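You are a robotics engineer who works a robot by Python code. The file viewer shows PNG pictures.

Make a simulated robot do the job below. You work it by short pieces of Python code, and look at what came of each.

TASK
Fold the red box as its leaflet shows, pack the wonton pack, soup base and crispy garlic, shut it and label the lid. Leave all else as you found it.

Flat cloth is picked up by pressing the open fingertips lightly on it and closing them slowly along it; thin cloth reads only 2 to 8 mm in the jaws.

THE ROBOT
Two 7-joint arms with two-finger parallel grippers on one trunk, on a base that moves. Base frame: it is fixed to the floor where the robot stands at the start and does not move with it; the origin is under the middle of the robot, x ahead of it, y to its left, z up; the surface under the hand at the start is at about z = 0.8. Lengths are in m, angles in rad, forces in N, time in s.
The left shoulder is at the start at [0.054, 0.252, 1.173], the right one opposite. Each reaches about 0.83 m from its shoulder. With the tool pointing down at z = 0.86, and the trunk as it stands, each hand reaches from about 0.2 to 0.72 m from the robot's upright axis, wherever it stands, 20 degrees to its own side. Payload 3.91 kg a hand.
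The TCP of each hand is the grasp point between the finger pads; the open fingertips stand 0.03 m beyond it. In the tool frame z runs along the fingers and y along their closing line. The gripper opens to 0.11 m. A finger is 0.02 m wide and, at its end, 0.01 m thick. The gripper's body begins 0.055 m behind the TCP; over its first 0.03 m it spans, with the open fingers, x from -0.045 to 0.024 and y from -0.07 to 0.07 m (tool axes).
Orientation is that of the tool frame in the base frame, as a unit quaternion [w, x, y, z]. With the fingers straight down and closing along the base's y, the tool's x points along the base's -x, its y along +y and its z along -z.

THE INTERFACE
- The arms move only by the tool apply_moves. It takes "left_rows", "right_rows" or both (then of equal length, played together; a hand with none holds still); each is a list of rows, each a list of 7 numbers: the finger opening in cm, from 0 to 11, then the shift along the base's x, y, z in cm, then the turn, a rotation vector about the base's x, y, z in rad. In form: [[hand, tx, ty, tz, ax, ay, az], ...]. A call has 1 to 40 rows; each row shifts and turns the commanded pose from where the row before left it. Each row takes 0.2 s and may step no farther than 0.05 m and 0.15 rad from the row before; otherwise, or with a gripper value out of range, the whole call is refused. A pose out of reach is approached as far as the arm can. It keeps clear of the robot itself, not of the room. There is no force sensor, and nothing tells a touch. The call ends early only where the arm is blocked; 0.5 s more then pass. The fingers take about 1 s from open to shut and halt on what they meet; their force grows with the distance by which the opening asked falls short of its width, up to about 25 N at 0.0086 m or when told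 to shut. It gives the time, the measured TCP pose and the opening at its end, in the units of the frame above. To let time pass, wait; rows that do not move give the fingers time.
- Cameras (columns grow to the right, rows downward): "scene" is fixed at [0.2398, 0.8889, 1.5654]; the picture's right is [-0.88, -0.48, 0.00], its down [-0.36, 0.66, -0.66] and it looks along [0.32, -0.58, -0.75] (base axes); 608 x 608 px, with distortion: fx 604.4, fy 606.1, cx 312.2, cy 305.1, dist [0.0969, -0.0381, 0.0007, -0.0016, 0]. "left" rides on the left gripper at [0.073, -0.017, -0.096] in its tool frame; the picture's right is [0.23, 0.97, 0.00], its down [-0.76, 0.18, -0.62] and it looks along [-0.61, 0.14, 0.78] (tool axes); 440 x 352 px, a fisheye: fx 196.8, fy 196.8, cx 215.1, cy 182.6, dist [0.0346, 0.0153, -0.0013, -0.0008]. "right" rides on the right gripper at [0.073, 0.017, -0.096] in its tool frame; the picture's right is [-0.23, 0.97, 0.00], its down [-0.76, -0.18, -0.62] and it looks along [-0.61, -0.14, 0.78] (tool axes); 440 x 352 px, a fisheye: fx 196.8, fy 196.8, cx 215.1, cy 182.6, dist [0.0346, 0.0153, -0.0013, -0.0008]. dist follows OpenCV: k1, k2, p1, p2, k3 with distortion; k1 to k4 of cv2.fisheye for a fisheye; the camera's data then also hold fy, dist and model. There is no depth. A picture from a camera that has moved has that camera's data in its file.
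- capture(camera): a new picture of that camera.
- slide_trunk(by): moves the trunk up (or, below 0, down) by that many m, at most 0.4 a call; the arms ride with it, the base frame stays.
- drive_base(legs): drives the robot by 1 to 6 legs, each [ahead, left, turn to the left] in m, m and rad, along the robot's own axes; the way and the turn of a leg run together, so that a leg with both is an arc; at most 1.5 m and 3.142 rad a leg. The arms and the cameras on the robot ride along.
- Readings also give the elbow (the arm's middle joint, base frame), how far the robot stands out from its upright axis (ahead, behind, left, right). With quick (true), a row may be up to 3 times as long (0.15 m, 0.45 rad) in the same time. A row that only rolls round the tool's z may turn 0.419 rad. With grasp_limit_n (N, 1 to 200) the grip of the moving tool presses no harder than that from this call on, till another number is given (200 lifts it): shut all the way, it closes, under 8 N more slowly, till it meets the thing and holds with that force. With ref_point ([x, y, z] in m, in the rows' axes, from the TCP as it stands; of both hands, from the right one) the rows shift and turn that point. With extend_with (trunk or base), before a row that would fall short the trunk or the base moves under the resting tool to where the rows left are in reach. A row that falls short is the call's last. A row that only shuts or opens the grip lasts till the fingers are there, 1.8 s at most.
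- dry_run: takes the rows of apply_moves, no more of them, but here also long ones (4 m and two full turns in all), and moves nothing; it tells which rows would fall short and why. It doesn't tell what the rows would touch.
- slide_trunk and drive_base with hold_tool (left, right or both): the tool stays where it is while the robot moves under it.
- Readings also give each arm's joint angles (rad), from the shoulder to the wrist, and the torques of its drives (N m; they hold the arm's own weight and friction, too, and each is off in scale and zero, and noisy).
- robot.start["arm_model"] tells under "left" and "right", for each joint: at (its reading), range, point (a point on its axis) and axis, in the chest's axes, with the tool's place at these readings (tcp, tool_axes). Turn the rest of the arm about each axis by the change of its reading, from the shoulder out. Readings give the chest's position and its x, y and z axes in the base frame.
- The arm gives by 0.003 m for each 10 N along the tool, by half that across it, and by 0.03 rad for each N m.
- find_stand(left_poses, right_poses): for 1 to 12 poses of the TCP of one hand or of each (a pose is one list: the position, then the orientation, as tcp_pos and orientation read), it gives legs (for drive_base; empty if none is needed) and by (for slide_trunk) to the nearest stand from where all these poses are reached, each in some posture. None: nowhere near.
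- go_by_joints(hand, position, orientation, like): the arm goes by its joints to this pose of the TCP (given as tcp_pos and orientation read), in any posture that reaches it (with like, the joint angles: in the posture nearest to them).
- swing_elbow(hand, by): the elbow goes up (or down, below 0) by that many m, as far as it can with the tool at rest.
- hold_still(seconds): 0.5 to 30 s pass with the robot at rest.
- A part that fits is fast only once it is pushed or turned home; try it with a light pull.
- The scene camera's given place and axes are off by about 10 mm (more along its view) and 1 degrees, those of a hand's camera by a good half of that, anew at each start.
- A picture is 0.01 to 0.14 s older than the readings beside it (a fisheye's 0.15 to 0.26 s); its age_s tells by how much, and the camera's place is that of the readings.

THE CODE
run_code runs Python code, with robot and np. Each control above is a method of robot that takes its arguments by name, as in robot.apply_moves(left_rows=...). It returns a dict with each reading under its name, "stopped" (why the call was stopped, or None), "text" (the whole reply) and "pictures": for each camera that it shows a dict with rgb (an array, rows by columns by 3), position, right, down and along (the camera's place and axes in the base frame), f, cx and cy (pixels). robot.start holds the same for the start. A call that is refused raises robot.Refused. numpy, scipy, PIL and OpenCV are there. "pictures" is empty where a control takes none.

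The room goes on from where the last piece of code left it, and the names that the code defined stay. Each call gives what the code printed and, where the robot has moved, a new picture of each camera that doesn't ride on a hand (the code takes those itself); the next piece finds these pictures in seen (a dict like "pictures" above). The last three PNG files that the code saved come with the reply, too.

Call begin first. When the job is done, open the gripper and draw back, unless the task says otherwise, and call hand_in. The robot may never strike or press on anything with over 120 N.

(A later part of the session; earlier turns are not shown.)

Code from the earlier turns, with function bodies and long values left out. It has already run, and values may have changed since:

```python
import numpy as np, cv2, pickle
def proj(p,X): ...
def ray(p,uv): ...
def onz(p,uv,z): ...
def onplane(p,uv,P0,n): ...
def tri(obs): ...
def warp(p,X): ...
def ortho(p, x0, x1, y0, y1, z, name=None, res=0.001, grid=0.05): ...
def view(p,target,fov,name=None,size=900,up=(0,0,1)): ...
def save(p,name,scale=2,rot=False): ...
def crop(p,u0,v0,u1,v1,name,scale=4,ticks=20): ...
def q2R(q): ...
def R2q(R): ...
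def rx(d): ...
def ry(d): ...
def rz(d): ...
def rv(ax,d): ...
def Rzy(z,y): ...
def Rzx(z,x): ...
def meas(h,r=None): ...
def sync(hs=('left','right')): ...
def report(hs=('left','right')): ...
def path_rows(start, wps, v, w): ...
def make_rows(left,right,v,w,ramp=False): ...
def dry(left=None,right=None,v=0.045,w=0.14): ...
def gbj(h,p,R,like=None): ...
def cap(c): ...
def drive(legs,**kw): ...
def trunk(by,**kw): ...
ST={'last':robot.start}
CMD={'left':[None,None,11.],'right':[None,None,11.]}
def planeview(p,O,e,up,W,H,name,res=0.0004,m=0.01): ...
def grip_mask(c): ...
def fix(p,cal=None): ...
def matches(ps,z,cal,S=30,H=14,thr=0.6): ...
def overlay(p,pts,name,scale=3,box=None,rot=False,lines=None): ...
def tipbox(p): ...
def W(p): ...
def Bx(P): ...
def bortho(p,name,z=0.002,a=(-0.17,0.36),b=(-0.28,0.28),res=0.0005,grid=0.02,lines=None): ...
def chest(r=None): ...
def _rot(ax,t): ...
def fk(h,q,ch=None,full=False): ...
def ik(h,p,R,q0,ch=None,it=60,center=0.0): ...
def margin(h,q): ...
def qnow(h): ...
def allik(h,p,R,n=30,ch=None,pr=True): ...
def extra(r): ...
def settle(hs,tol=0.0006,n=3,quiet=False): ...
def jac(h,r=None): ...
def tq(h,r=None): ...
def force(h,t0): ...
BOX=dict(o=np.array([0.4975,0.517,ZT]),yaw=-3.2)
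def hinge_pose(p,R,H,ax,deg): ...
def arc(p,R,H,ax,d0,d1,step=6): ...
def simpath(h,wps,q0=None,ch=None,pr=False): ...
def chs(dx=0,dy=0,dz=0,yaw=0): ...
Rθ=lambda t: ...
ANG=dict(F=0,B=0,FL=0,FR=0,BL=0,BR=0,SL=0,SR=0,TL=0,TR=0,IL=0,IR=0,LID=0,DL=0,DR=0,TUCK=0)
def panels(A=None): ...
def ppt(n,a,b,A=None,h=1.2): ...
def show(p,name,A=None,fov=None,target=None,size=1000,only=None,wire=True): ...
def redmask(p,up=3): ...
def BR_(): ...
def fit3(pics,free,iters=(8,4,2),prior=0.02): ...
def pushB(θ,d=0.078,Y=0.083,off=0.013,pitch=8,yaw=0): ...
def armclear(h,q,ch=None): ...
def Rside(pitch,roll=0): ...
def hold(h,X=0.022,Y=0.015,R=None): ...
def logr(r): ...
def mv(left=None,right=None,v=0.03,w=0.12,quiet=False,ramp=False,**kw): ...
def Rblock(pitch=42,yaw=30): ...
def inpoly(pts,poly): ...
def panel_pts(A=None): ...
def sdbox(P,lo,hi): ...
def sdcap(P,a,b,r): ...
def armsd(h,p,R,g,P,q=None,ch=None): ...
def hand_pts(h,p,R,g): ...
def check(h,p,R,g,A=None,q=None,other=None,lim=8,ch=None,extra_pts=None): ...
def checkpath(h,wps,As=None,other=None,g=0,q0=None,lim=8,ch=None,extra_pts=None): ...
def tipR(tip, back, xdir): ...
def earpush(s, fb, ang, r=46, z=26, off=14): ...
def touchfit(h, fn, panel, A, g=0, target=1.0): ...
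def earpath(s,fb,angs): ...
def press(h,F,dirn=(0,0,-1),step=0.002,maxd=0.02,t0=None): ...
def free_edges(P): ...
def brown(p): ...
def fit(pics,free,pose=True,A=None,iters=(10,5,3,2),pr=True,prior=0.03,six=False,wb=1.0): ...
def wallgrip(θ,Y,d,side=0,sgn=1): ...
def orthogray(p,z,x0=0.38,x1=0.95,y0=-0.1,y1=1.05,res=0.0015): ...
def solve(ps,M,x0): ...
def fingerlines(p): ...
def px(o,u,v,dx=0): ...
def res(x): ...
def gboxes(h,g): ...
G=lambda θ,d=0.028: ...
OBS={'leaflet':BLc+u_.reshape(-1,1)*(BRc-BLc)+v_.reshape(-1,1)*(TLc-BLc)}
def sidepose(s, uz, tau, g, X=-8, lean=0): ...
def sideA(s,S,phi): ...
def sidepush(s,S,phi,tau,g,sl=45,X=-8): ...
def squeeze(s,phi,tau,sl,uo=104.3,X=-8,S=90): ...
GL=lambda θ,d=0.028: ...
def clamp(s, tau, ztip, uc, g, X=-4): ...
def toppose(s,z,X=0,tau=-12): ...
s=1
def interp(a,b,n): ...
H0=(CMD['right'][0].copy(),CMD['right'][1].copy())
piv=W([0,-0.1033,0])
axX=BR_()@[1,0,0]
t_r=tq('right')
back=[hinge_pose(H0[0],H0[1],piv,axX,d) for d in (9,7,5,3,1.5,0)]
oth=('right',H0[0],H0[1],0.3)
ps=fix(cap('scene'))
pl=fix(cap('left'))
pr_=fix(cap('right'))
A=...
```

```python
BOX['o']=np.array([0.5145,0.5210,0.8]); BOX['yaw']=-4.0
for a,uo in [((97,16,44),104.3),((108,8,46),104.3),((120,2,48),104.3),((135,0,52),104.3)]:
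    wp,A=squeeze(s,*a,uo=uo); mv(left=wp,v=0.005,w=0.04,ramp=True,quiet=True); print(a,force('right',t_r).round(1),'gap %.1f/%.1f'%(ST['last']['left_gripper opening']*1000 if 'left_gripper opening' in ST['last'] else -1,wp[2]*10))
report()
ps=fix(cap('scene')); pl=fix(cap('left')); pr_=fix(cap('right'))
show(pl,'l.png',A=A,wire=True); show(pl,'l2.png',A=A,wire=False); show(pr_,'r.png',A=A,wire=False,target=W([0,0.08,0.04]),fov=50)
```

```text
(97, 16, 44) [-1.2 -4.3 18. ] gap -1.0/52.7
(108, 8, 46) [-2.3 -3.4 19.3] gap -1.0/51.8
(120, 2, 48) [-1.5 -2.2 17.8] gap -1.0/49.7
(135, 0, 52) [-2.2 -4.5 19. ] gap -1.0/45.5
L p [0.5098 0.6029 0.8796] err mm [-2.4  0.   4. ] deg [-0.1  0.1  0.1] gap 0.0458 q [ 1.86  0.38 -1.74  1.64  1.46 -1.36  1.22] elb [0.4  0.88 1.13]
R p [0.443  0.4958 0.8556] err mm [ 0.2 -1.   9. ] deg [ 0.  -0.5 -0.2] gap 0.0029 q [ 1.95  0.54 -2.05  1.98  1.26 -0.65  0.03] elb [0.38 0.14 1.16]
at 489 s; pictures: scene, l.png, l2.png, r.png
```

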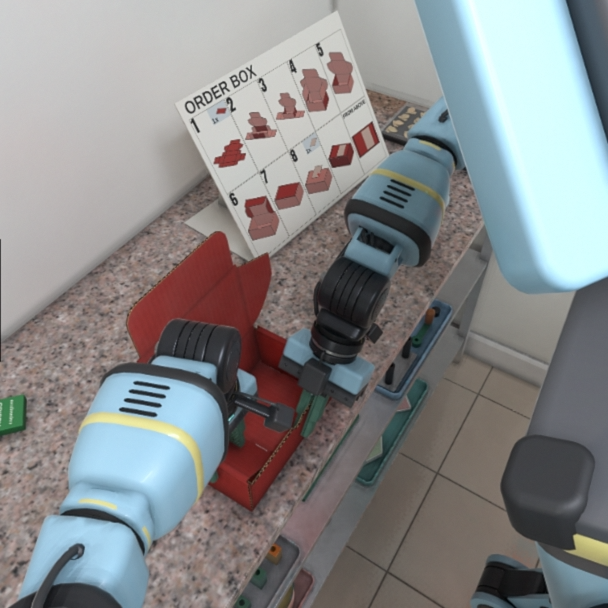

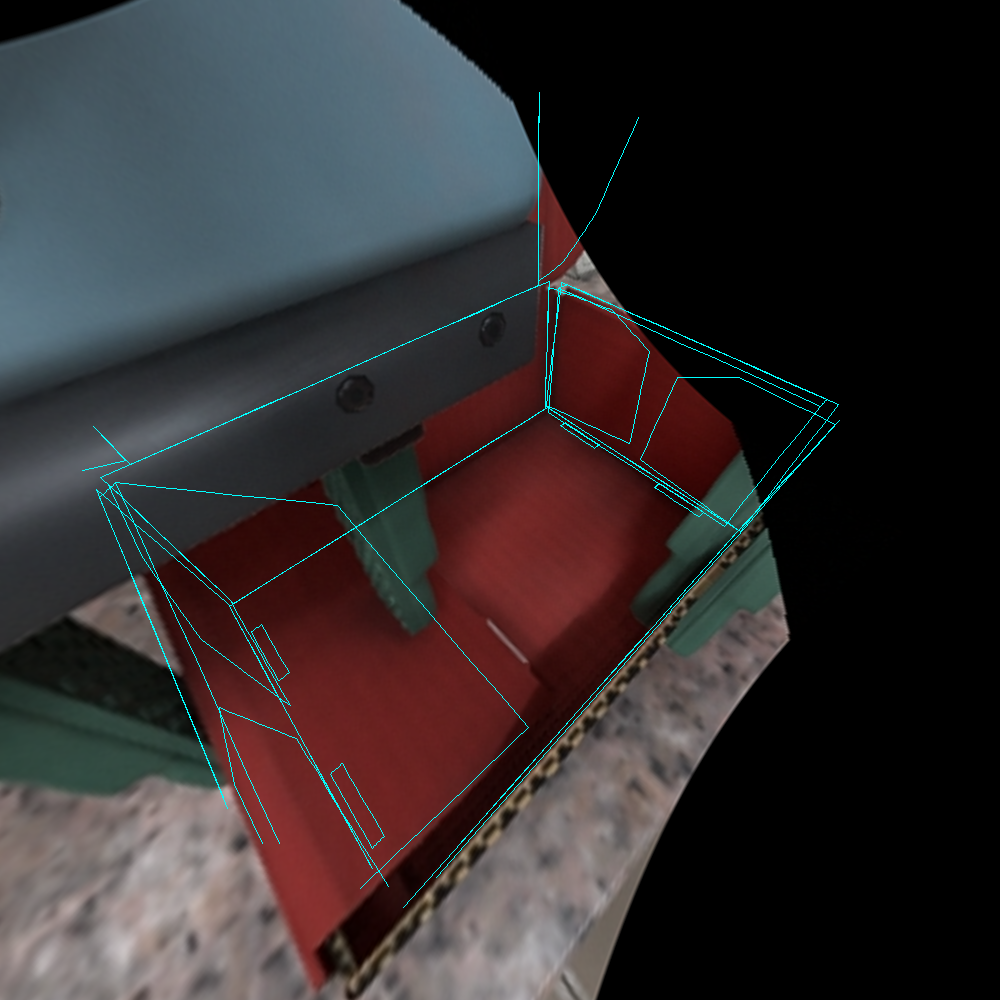

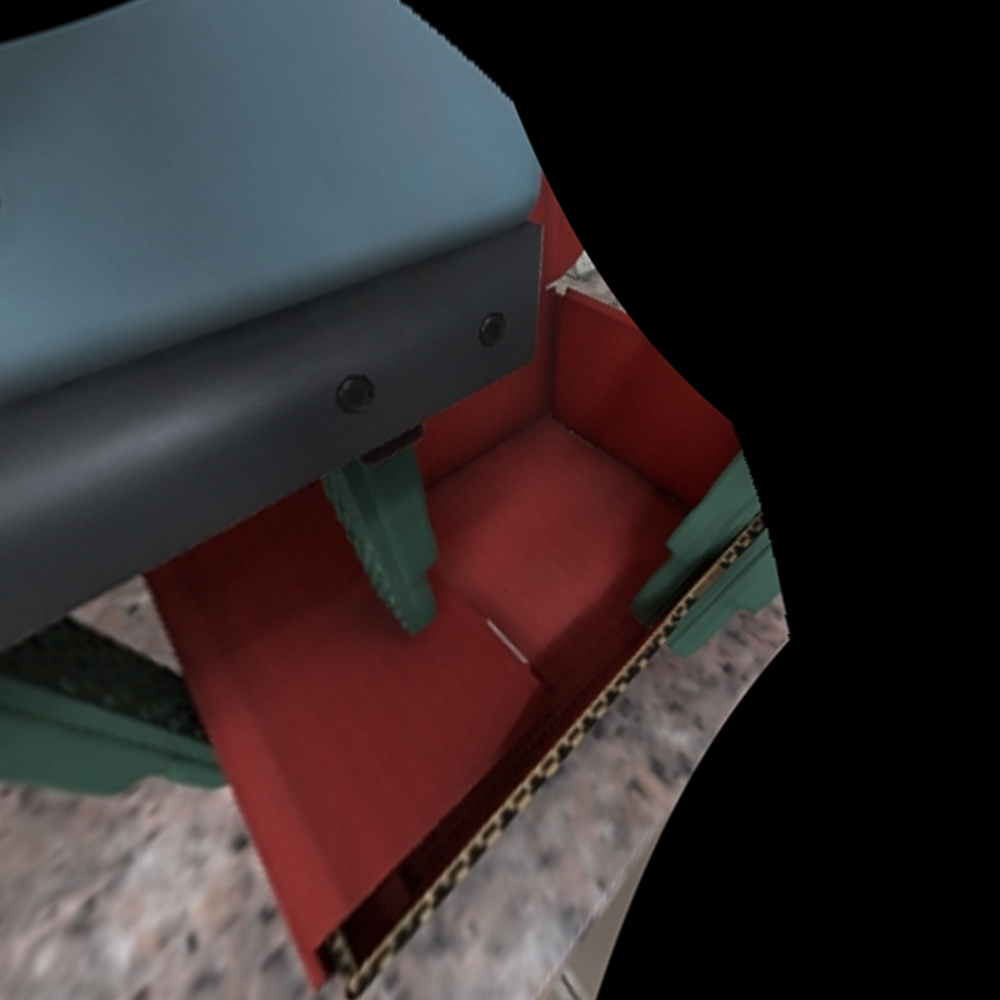

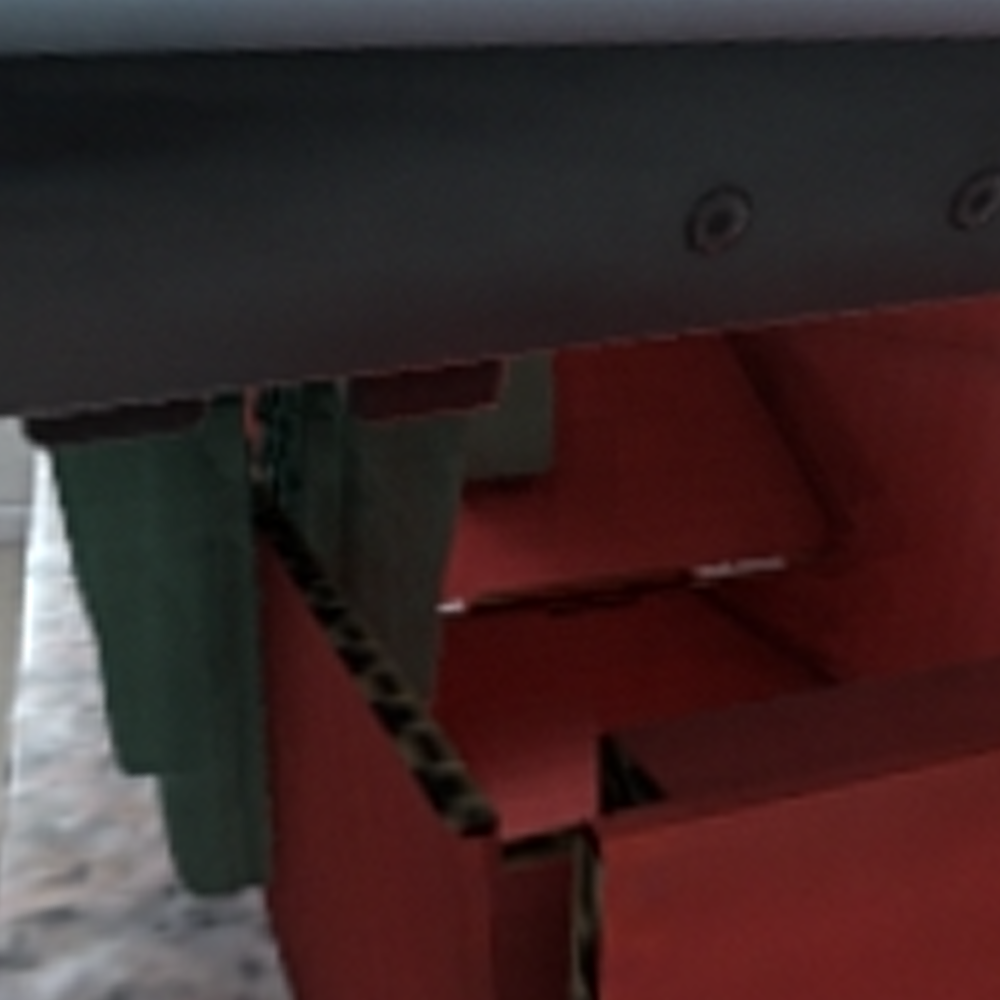

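```python
dz=np.array([0.001,0,-0.003])
for a,uo in [((148,0,55),102.8),((160,0,57),102.8),((170,0,58),102.8)]:
    wp,A=squeeze(s,*a,uo=uo); mv(left=(wp[0]+dz,wp[1],wp[2]),v=0.004,w=0.04,ramp=True,quiet=True); print(a,force('right',t_r).round(1)); report(['left'])
pl=fix(cap('left')); pr_=fix(cap('right'))
show(pl,'l2.png',A=A,wire=False); show(pr_,'r.png',A=A,wire=False,target=W([0,0.09,0.03]),fov=40)
wp=clamp(s,-7,11,99.0,3.2); print(check('left',*wp,sideA(1,90,175),other=oth,extra_pts=OBS)); checkpath('left',[wp],other=oth)
```

```text
(148, 0, 55) [-2.4 -3.2 19.7]
L p [0.512  0.6059 0.8646] err mm [-1.4  0.2  2.7] deg [ 0.1 -0.1  0.1] gap 0.0376 q [ 1.83  0.38 -1.76  1.62  1.43 -1.34  1.21] elb [0.4  0.88 1.13]
(160, 0, 57) [-2.1 -4.3 19.2]
L p [0.5124 0.6111 0.8587] err mm [-1.3  0.7  4.6] deg [ 0.2 -0.1  0.1] gap 0.0281 q [ 1.82  0.39 -1.76  1.62  1.42 -1.34  1.21] elb [0.4  0.89 1.12]
(170, 0, 58) [-1.1 -3.7 18.1]
L p [0.5127 0.6141 0.8577] err mm [-1.4 -1.   7.9] deg [-0.7 -0.1  0.1] gap 0.0229 q [ 1.81  0.4  -1.76  1.63  1.42 -1.32  1.19] elb [0.4  0.89 1.12]
['base/tip- 7', 'IL/tip- 3', 'table 8']
0 q [ 1.8  0.3 -1.8  1.6  1.4 -1.4  1.2] m 0.58  ['base/tip- 7', 'IL/fin- -5', 'IL/body 1', 'table 8']
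at 493 s; pictures: scene, l2.png, r.png
```

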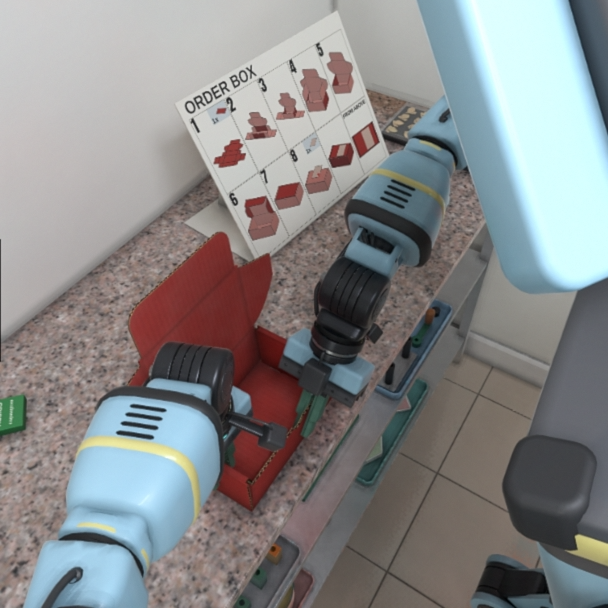

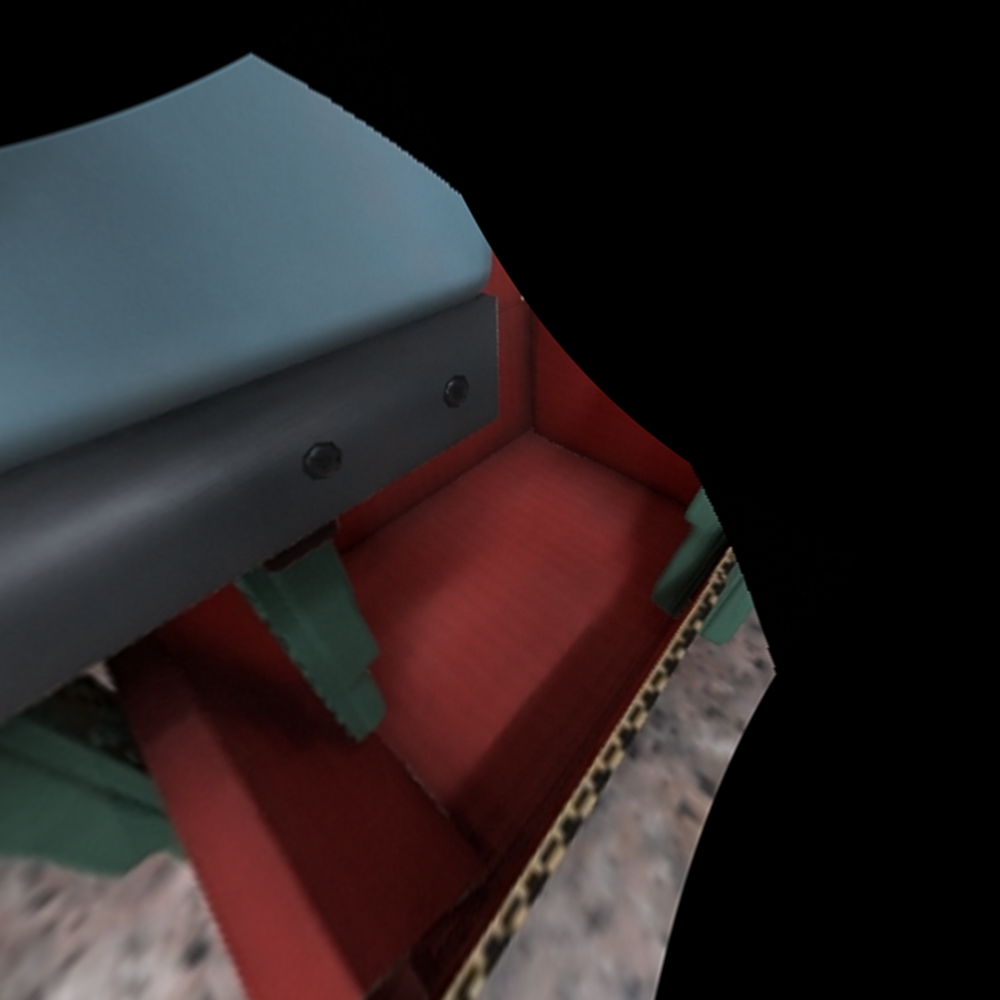

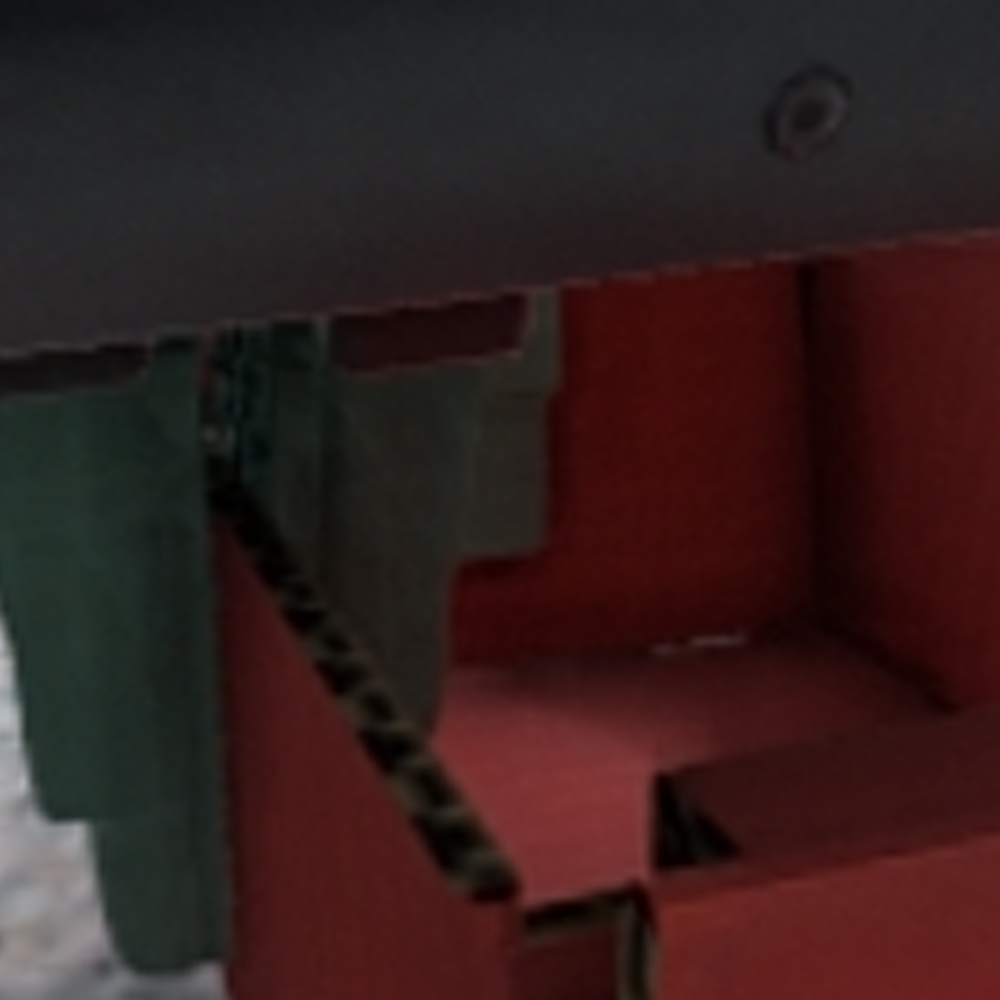

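```python
wp=clamp(s,-7,11,99.0,3.2)
mv(left=(None,None,2.8,2),quiet=True)
mv(left=(wp[0]+[0.001,0,0],wp[1],wp[2]),v=0.004,w=0.03,ramp=True)
t_l=tq('left')
mv(left=(None,None,0,1)); mv(left=(None,None,0,3)); print(force('left',t_l).round(1),force('right',t_r).round(1))
pl=fix(cap('left')); pr_=fix(cap('right')); A=sideA(1,90,180)
show(pl,'l2.png',A=A,wire=False); show(pr_,'r.png',A=A,wire=True,only=['base','slotL21','slotL-21','IL'],target=W([0,0.09,0.03]),fov=40)
```

```text
L p [0.5157 0.6135 0.8492] err mm [-2.8 -7.1  8.4] deg [-1.4  0.5 -0.3] gap 0.0328 q [ 1.82  0.34 -1.79  1.57  1.4  -1.4   1.2 ] elb [0.4  0.87 1.12]
L p [0.5145 0.6173 0.8504] err mm [-4.  -3.3  9.6] deg [-2.7  0.5  0. ] gap 0.0175 q [ 1.82  0.36 -1.78  1.58  1.4  -1.38  1.2 ] elb [0.4  0.88 1.12]
L p [0.5166 0.6199 0.8497] err mm [-1.9 -0.7  8.9] deg [-2.3  0.4  0.1] gap 0.0125 q [ 1.82  0.36 -1.78  1.58  1.4  -1.39  1.2 ] elb [0.4  0.88 1.12]
[-0.2 16.   2.6] [-1.1 -4.2 18.9]
at 497 s; pictures: scene, l2.png, r.png
```

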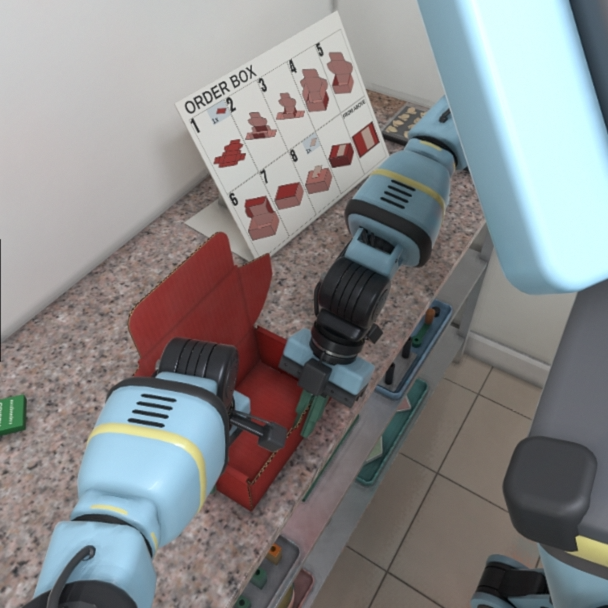

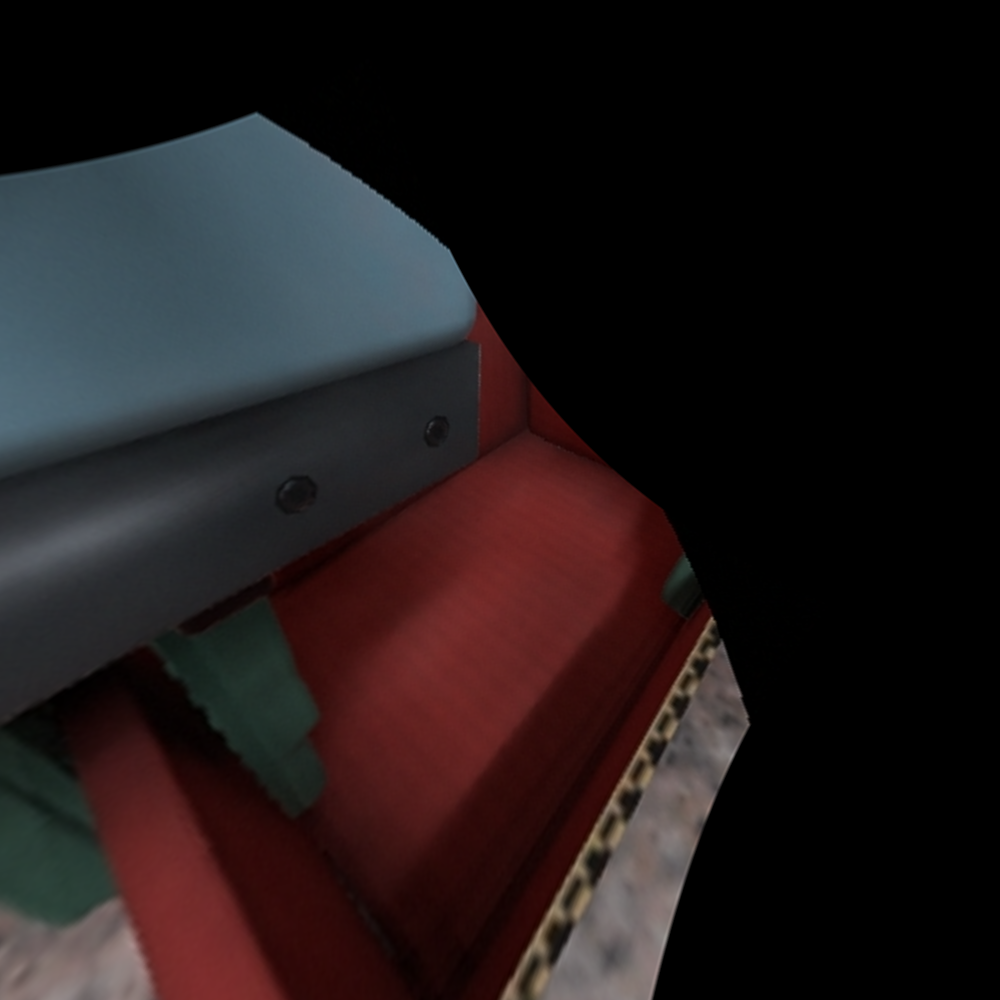

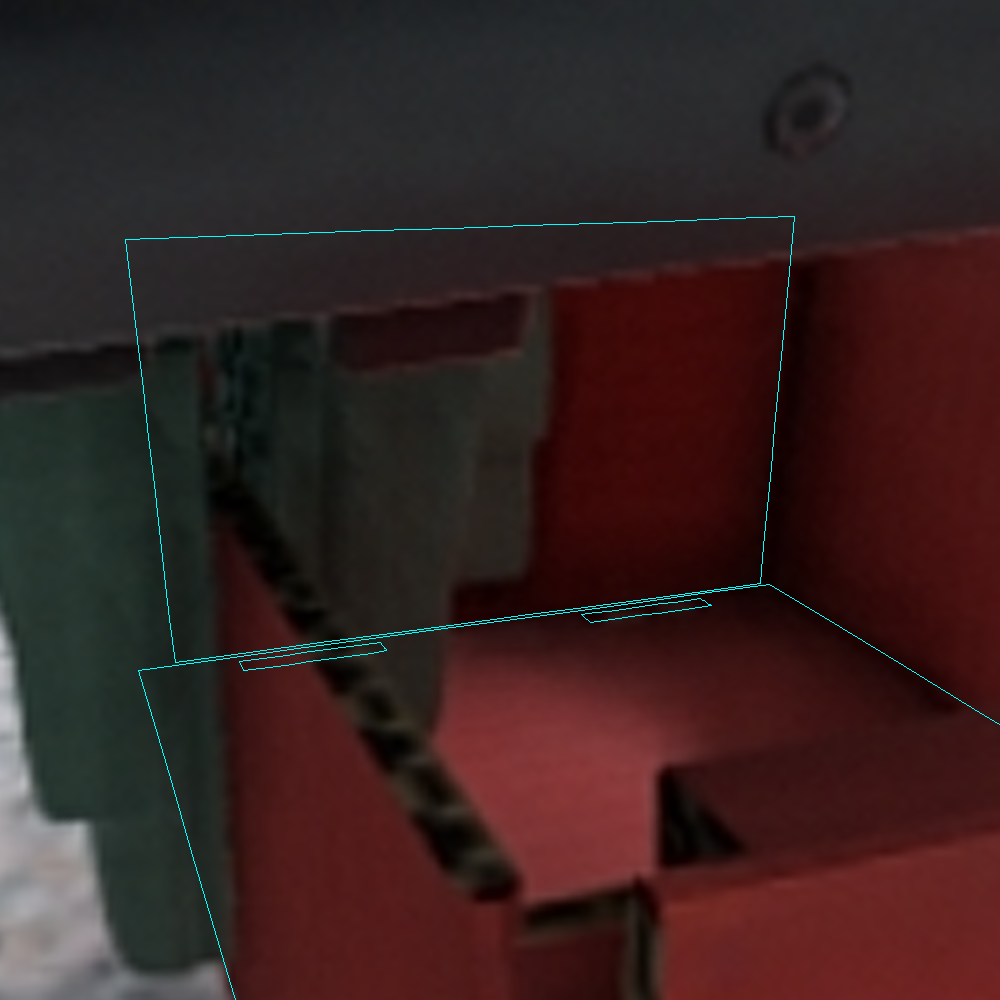

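```python
t1=tq('left'); c0=CMD['left'][0].copy()
for k in range(3):
    mv(left=[(c0-[0,0,0.002*(k+1)],None,0),(None,None,0,2)],v=0.002); print(force('left',t1).round(1))
p_m,R_m=meas('left')
mv(left=(np.array([c0[0]-0.001,c0[1],p_m[2]]),None,0),v=0.003); print(force('left',t1).round(1))
pl0=fix(cap('left'))
mv(left=[(None,None,2.0,3)]); mv(left=[(None,None,3.4,3)])
pl=fix(cap('left')); pr_=fix(cap('right'))
show(pl0,'l1.png',A=A,wire=False);show(pl,'l2.png',A=A,wire=False); show(pr_,'r.png',A=A,wire=False,target=W([0,0.09,0.03]),fov=40)
```

```text
L p [0.5166 0.6199 0.8496] err mm [-1.9 -0.7 10.8] deg [-2.3  0.4  0.1] gap 0.0125 q [ 1.82  0.35 -1.8   1.58  1.41 -1.38  1.2 ] elb [0.4  0.88 1.13]
[1.2 0.2 3. ]
L p [0.5166 0.6199 0.8496] err mm [-1.9 -0.7 12.8] deg [-2.2  0.4  0. ] gap 0.0125 q [ 1.82  0.35 -1.8   1.57  1.41 -1.38  1.2 ] elb [0.4  0.88 1.13]
[0.9 0.7 7.6]
L p [0.5167 0.6199 0.8493] err mm [-1.8 -0.7 14.5] deg [-2.3  0.3 -0. ] gap 0.0125 q [ 1.82  0.35 -1.8   1.57  1.4  -1.38  1.2 ] elb [0.4  0.88 1.13]
[ 0.1  2.  11.4]
L p [0.5157 0.6209 0.8505] err mm [-1.8  0.3  1.2] deg [-2.3  0.1  0.2] gap 0.0121 q [ 1.83  0.36 -1.79  1.6   1.4  -1.38  1.21] elb [0.4  0.88 1.12]
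[  7.9  -5.6 -17.3]
L p [0.5161 0.6214 0.8527] err mm [-1.4  0.8  3.4] deg [-0.1  0.1  0.1] gap 0.0200 q [ 1.83  0.34 -1.8   1.58  1.4  -1.41  1.22] elb [0.4  0.87 1.13]
L p [0.5159 0.621  0.8525] err mm [-1.6  0.4  3.2] deg [-0.   0.   0.1] gap 0.0337 q [ 1.83  0.34 -1.8   1.58  1.4  -1.41  1.22] elb [0.4  0.87 1.13]
at 503 s; pictures: scene, l1.png, l2.png, r.png
```

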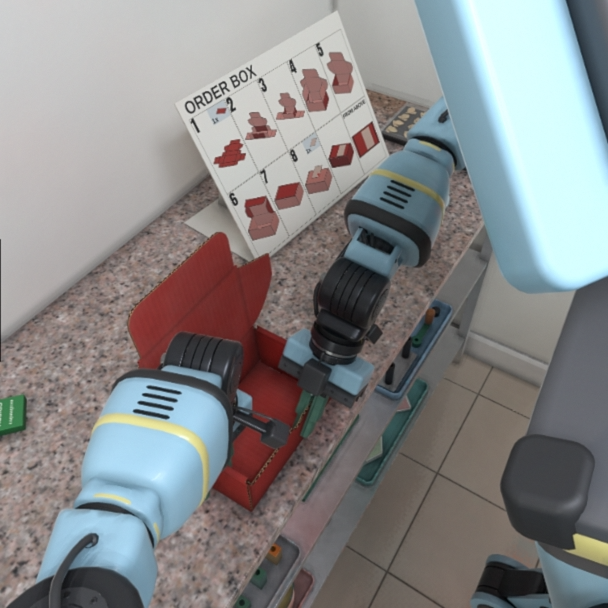

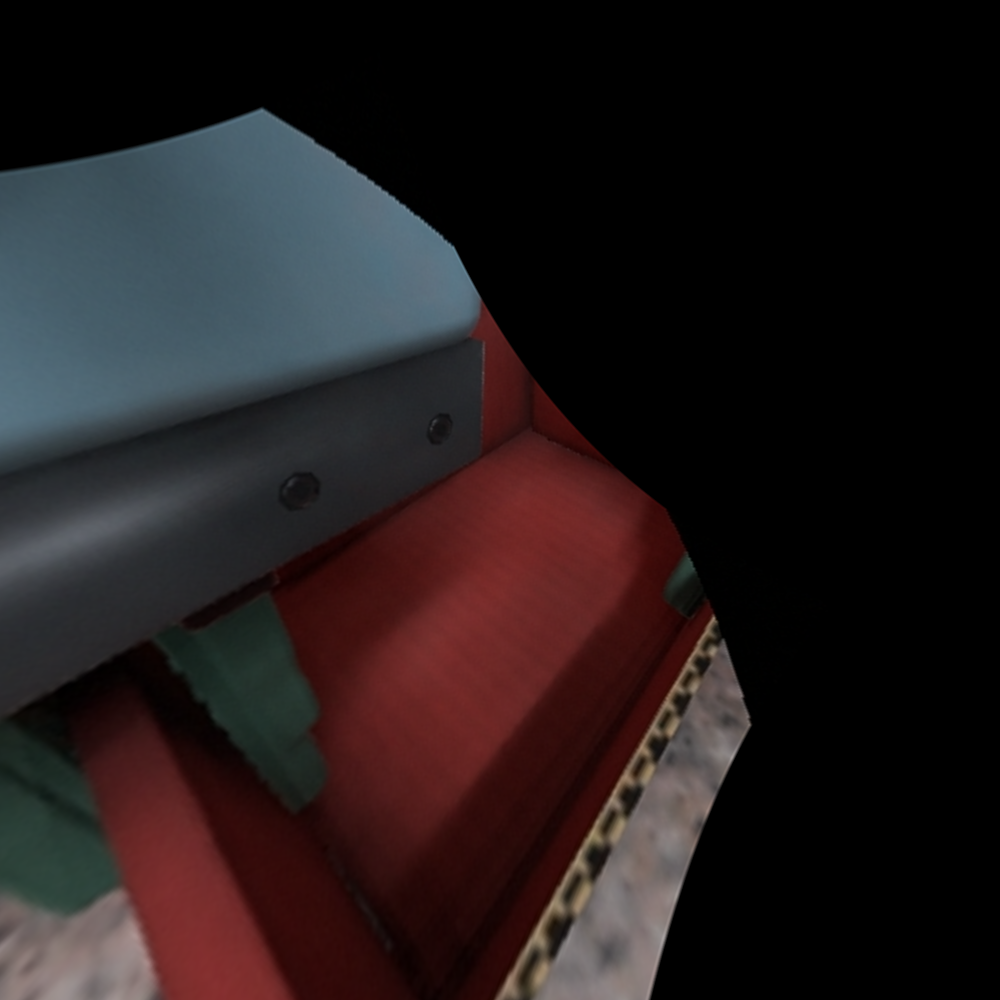

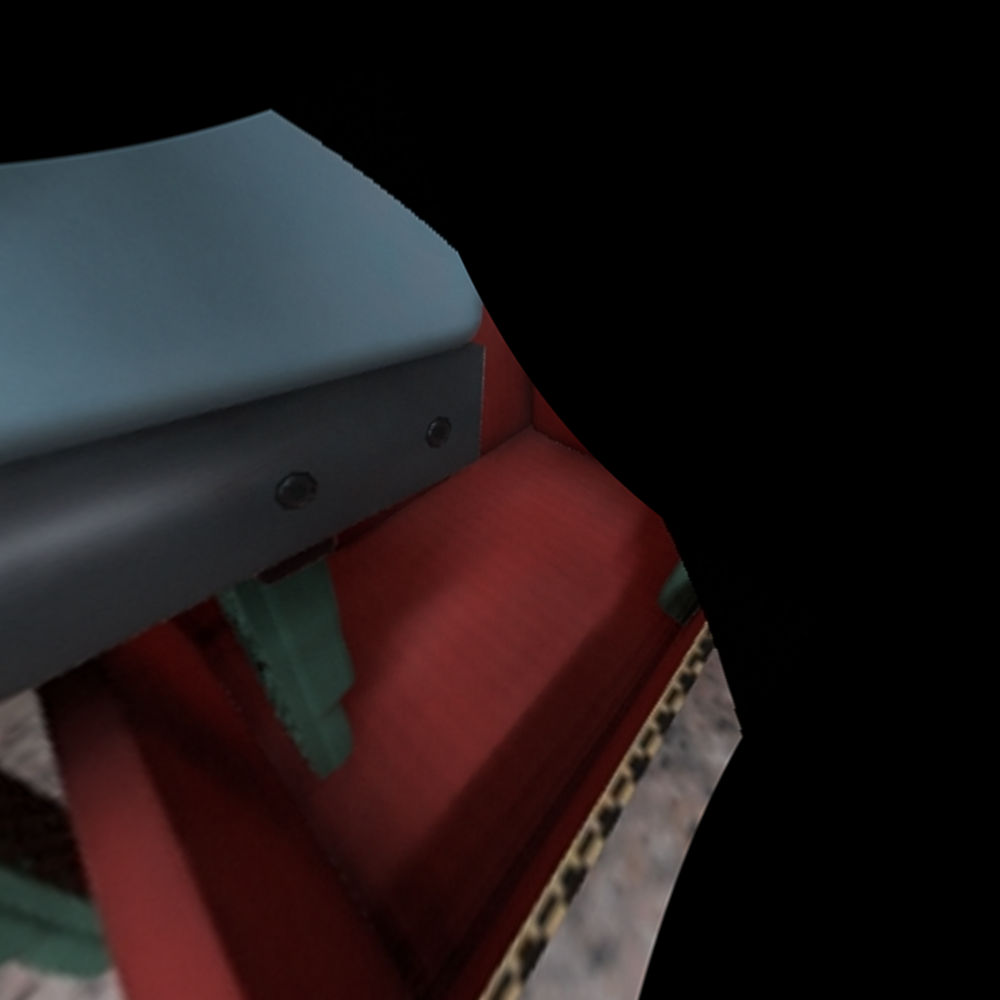

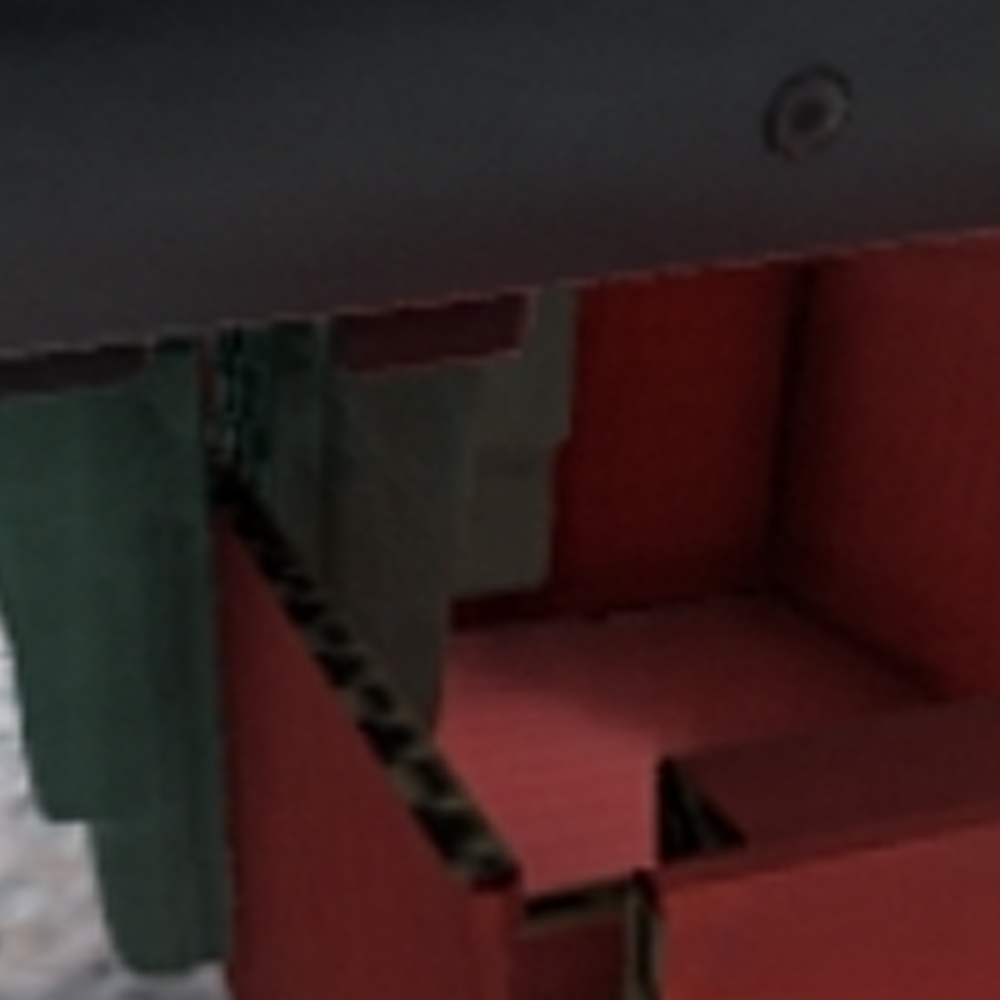

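```python
ANG.update(SL=90,TL=90,IL=90)
p=CMD['left'][0]; R=CMD['left'][1]
mv(left=(p-R[:,2]*0.085,None,3.4),v=0.015,quiet=True)
pl=fix(cap('left')); show(pl,'l1.png',wire=True,target=W([-0.01,0.09,0.04]),fov=70)
tp=toppose(1,92); print(check('left',*tp,other=oth,extra_pts=OBS))
mv(left=[(None,None,0,4),tp],v=0.01,quiet=True); settle('left')
t1=tq('left'); c0=CMD['left'][0].copy()
for k in range(14):
    mv(left=[(c0-[0,0,0.002*(k+1)],None,0)],quiet=True); f=force('left',t1); pm,Rm=meas('left'); print(k,'tip z %.1f'%((pm+0.03*Rm[:,2])[2]*1000-800),f.round(1))
    if f[2]>25: break
mv(left=(c0+[0,0,0.01],None,0),v=0.005)
pl=fix(cap('left')); show(pl,'l2.png',wire=True,target=W([-0.01,0.09,0.04]),fov=70)
```

```text
[]
L p [0.5206 0.61   0.9223] err mm [-0.2 -0.4 -0.1] deg [-0.2 -0.2  0.1] gap 0.0000 q [ 1.95  0.29 -1.76  1.58  1.49 -1.58  1.24] elb [0.41 0.85 1.17]
0 tip z 91.2 [-0.1  0.9 -1.5]
1 tip z 88.9 [-0.9 -0.2 -0.2]
2 tip z 88.7 [-0.6 -0.  -0.4]
3 tip z 86.1 [ 0.  -0.  -0.6]
4 tip z 84.1 [ 0.  -0.4 -0.6]
5 tip z 82.7 [-1.   1.4 -0. ]
6 tip z 81.9 [1.7 0.  1.9]
7 tip z 81.4 [2.1 1.  5.5]
8 tip z 79.3 [0.1 1.2 8.7]
9 tip z 79.0 [-2.1  3.3 15.5]
10 tip z 78.6 [-2.2  3.6 17.4]
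11 tip z 78.4 [-5.3  4.1 22.7]
12 tip z 78.4 [-1.7  3.4 26.5]
L p [0.5205 0.6111 0.9325] err mm [-0.3  0.7  0.1] deg [-0.   0.3 -0. ] gap 0.0000 q [ 1.98  0.29 -1.75  1.58  1.51 -1.59  1.23] elb [0.41 0.86 1.17]
at 517 s; pictures: scene, l1.png, l2.png
```

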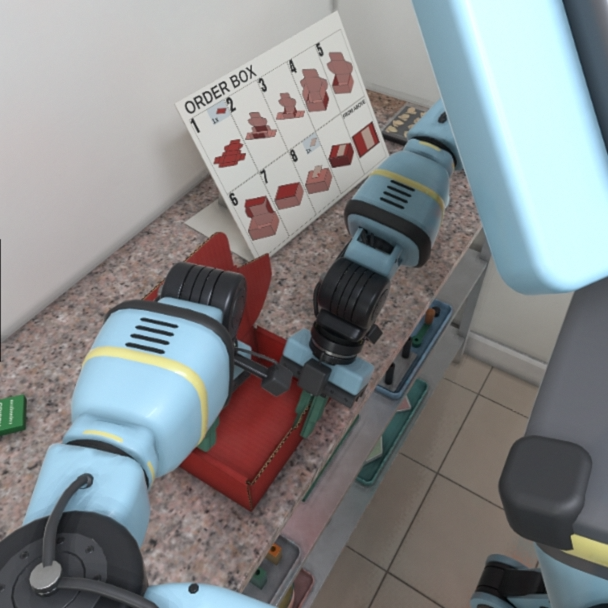

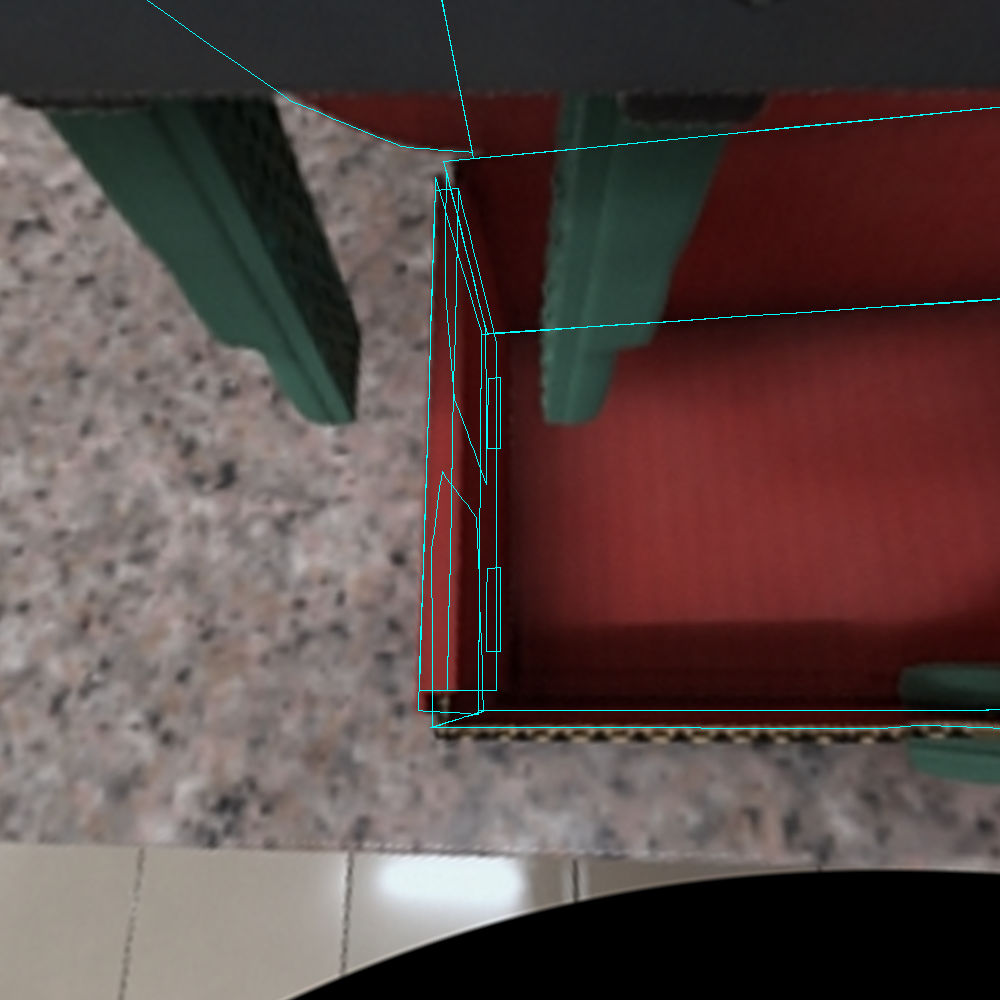

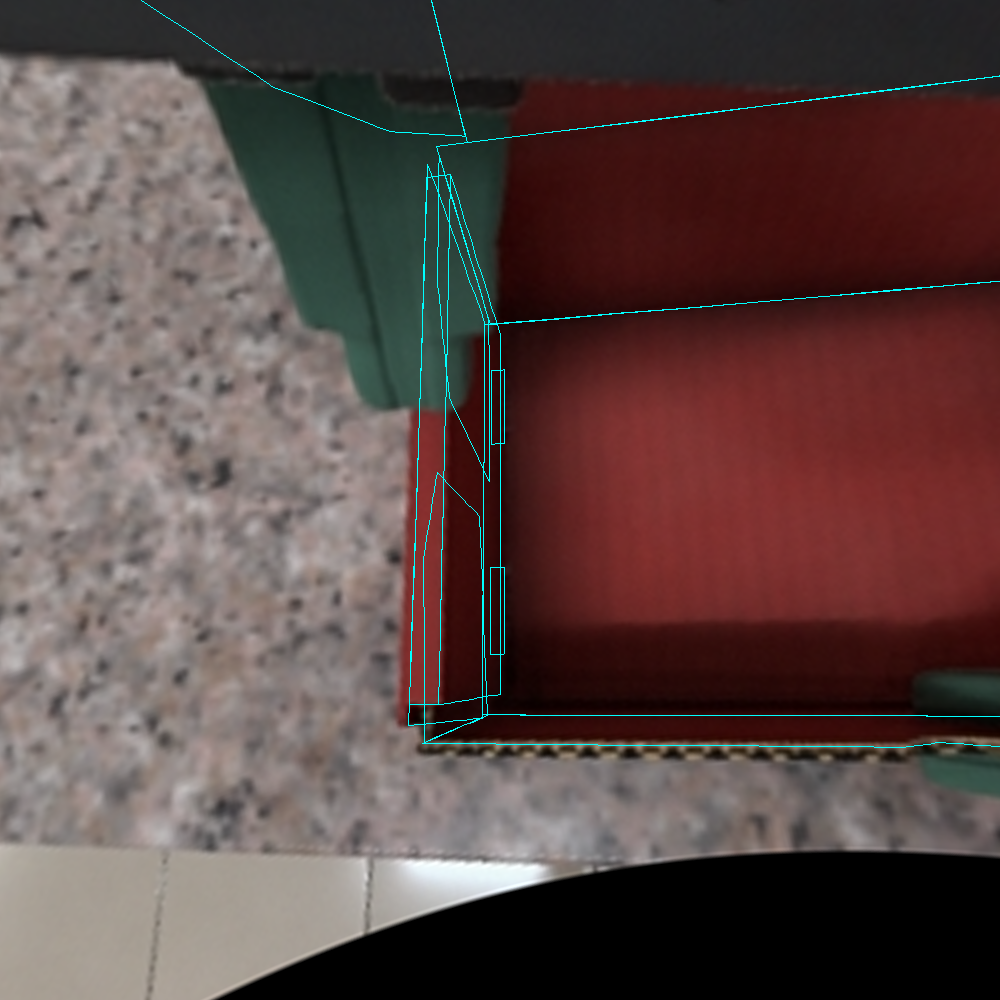

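```python
mv(right=(H0[0]+[0,0,0.0005],H0[1]),v=0.003,quiet=True)
mv(right=(None,None,3,4),quiet=True)
Hp=wallgrip(86.5,-0.015,0.15,28,1)
lp=sidepose(1,(150,130),20,0,X=-30)
mv(right=(Hp[0],Hp[1],3),left=[(CMD['left'][0]+[0,0,0.02],None),(lp[0],lp[1],11)],v=0.015)
mv(right=(Hp[0]+[-0.01,-0.06,0],None,11),v=0.02)
ps=fix(cap('scene')); pl=fix(cap('left')); pr_=fix(cap('right'))
fit([ps,pl,pr_],['F','B','SL','SR','LID'])
show(ps,'s.png',wire=False);show(pl,'l.png',wire=False); show(pr_,'r.png',wire=False)
print(ST['last']['text'])
```

```text
L p [0.4971 0.6883 0.9563] err mm [ 1.   0.7 -0.2] deg [-0.1 -0.  -0.1] gap 0.1097 q [ 1.85  0.82 -1.54  1.89  1.67 -1.25  0.98] elb [0.33 1.01 1.15]
R p [0.4355 0.4971 0.9776] err mm [-0.4 -0.2  0.2] deg [-0.3 -0.1  0.1] gap 0.0298 q [ 2.19  0.6  -1.92  2.13  1.55 -0.8  -0.01] elb [0.36 0.12 1.23]
R p [0.4263 0.4392 0.9767] err mm [ 0.4  1.9 -0.7] deg [-0.2 -0.1  0.2] gap 0.1099 q [ 2.19  0.8  -1.93  2.22  1.58 -0.83 -0.14] elb [0.32 0.07 1.22]
box [0.5154 0.5216 0.8   ] -4.27  {'F': 86.5, 'B': 84.9, 'SL': 91.8, 'SR': 88.6, 'LID': 1.8} n [252, 252, 242] [263, 378, 285] med px 0.71
time: 524.6
left_tcp_pos: [0.4968, 0.6882, 0.9563]
left_orientation: [-0.006, 0.035, 0.984, -0.174]
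left_finger_gap: 0.1097
left_joint angles: [1.848, 0.819, -1.541, 1.892, 1.67, -1.248, 0.976]
left_joint torques: [17.82, 1.32, 8.32, 0.18, 0.15, 0.21, 0.06]
left_elbow: [0.332, 1.0118, 1.1472]
right_tcp_pos: [0.4263, 0.4392, 0.9767]
right_orientation: [0.196, -0.668, 0.703, 0.142]
right_finger_gap: 0.1099
right_joint angles: [2.19, 0.801, -1.932, 2.218, 1.578, -0.829, -0.138]
right_joint torques: [10.24, -2.5, 6.24, 0.32, 0.33, -0.12, 0.26]
right_elbow: [0.3219, 0.0654, 1.2221]
right joints allow a turn about the tool's z of: [3.142, -2.793]
trunk travel left (down, up): [-0.435, 0.079]
robot x, y, heading: [0.0227, 0.5351, -0.007]
stands out: [0.525, 0.28, 0.54, 0.544]
chest position: [0.0605, 0.5391, 1.1841]
chest axes: [[0.9226, -0.008, -0.3858], [0.0087, 1.0, 0.0002], [0.3857, -0.0035, 0.9226]]
at 525 s; pictures: scene, s.png, l.png, r.png
```

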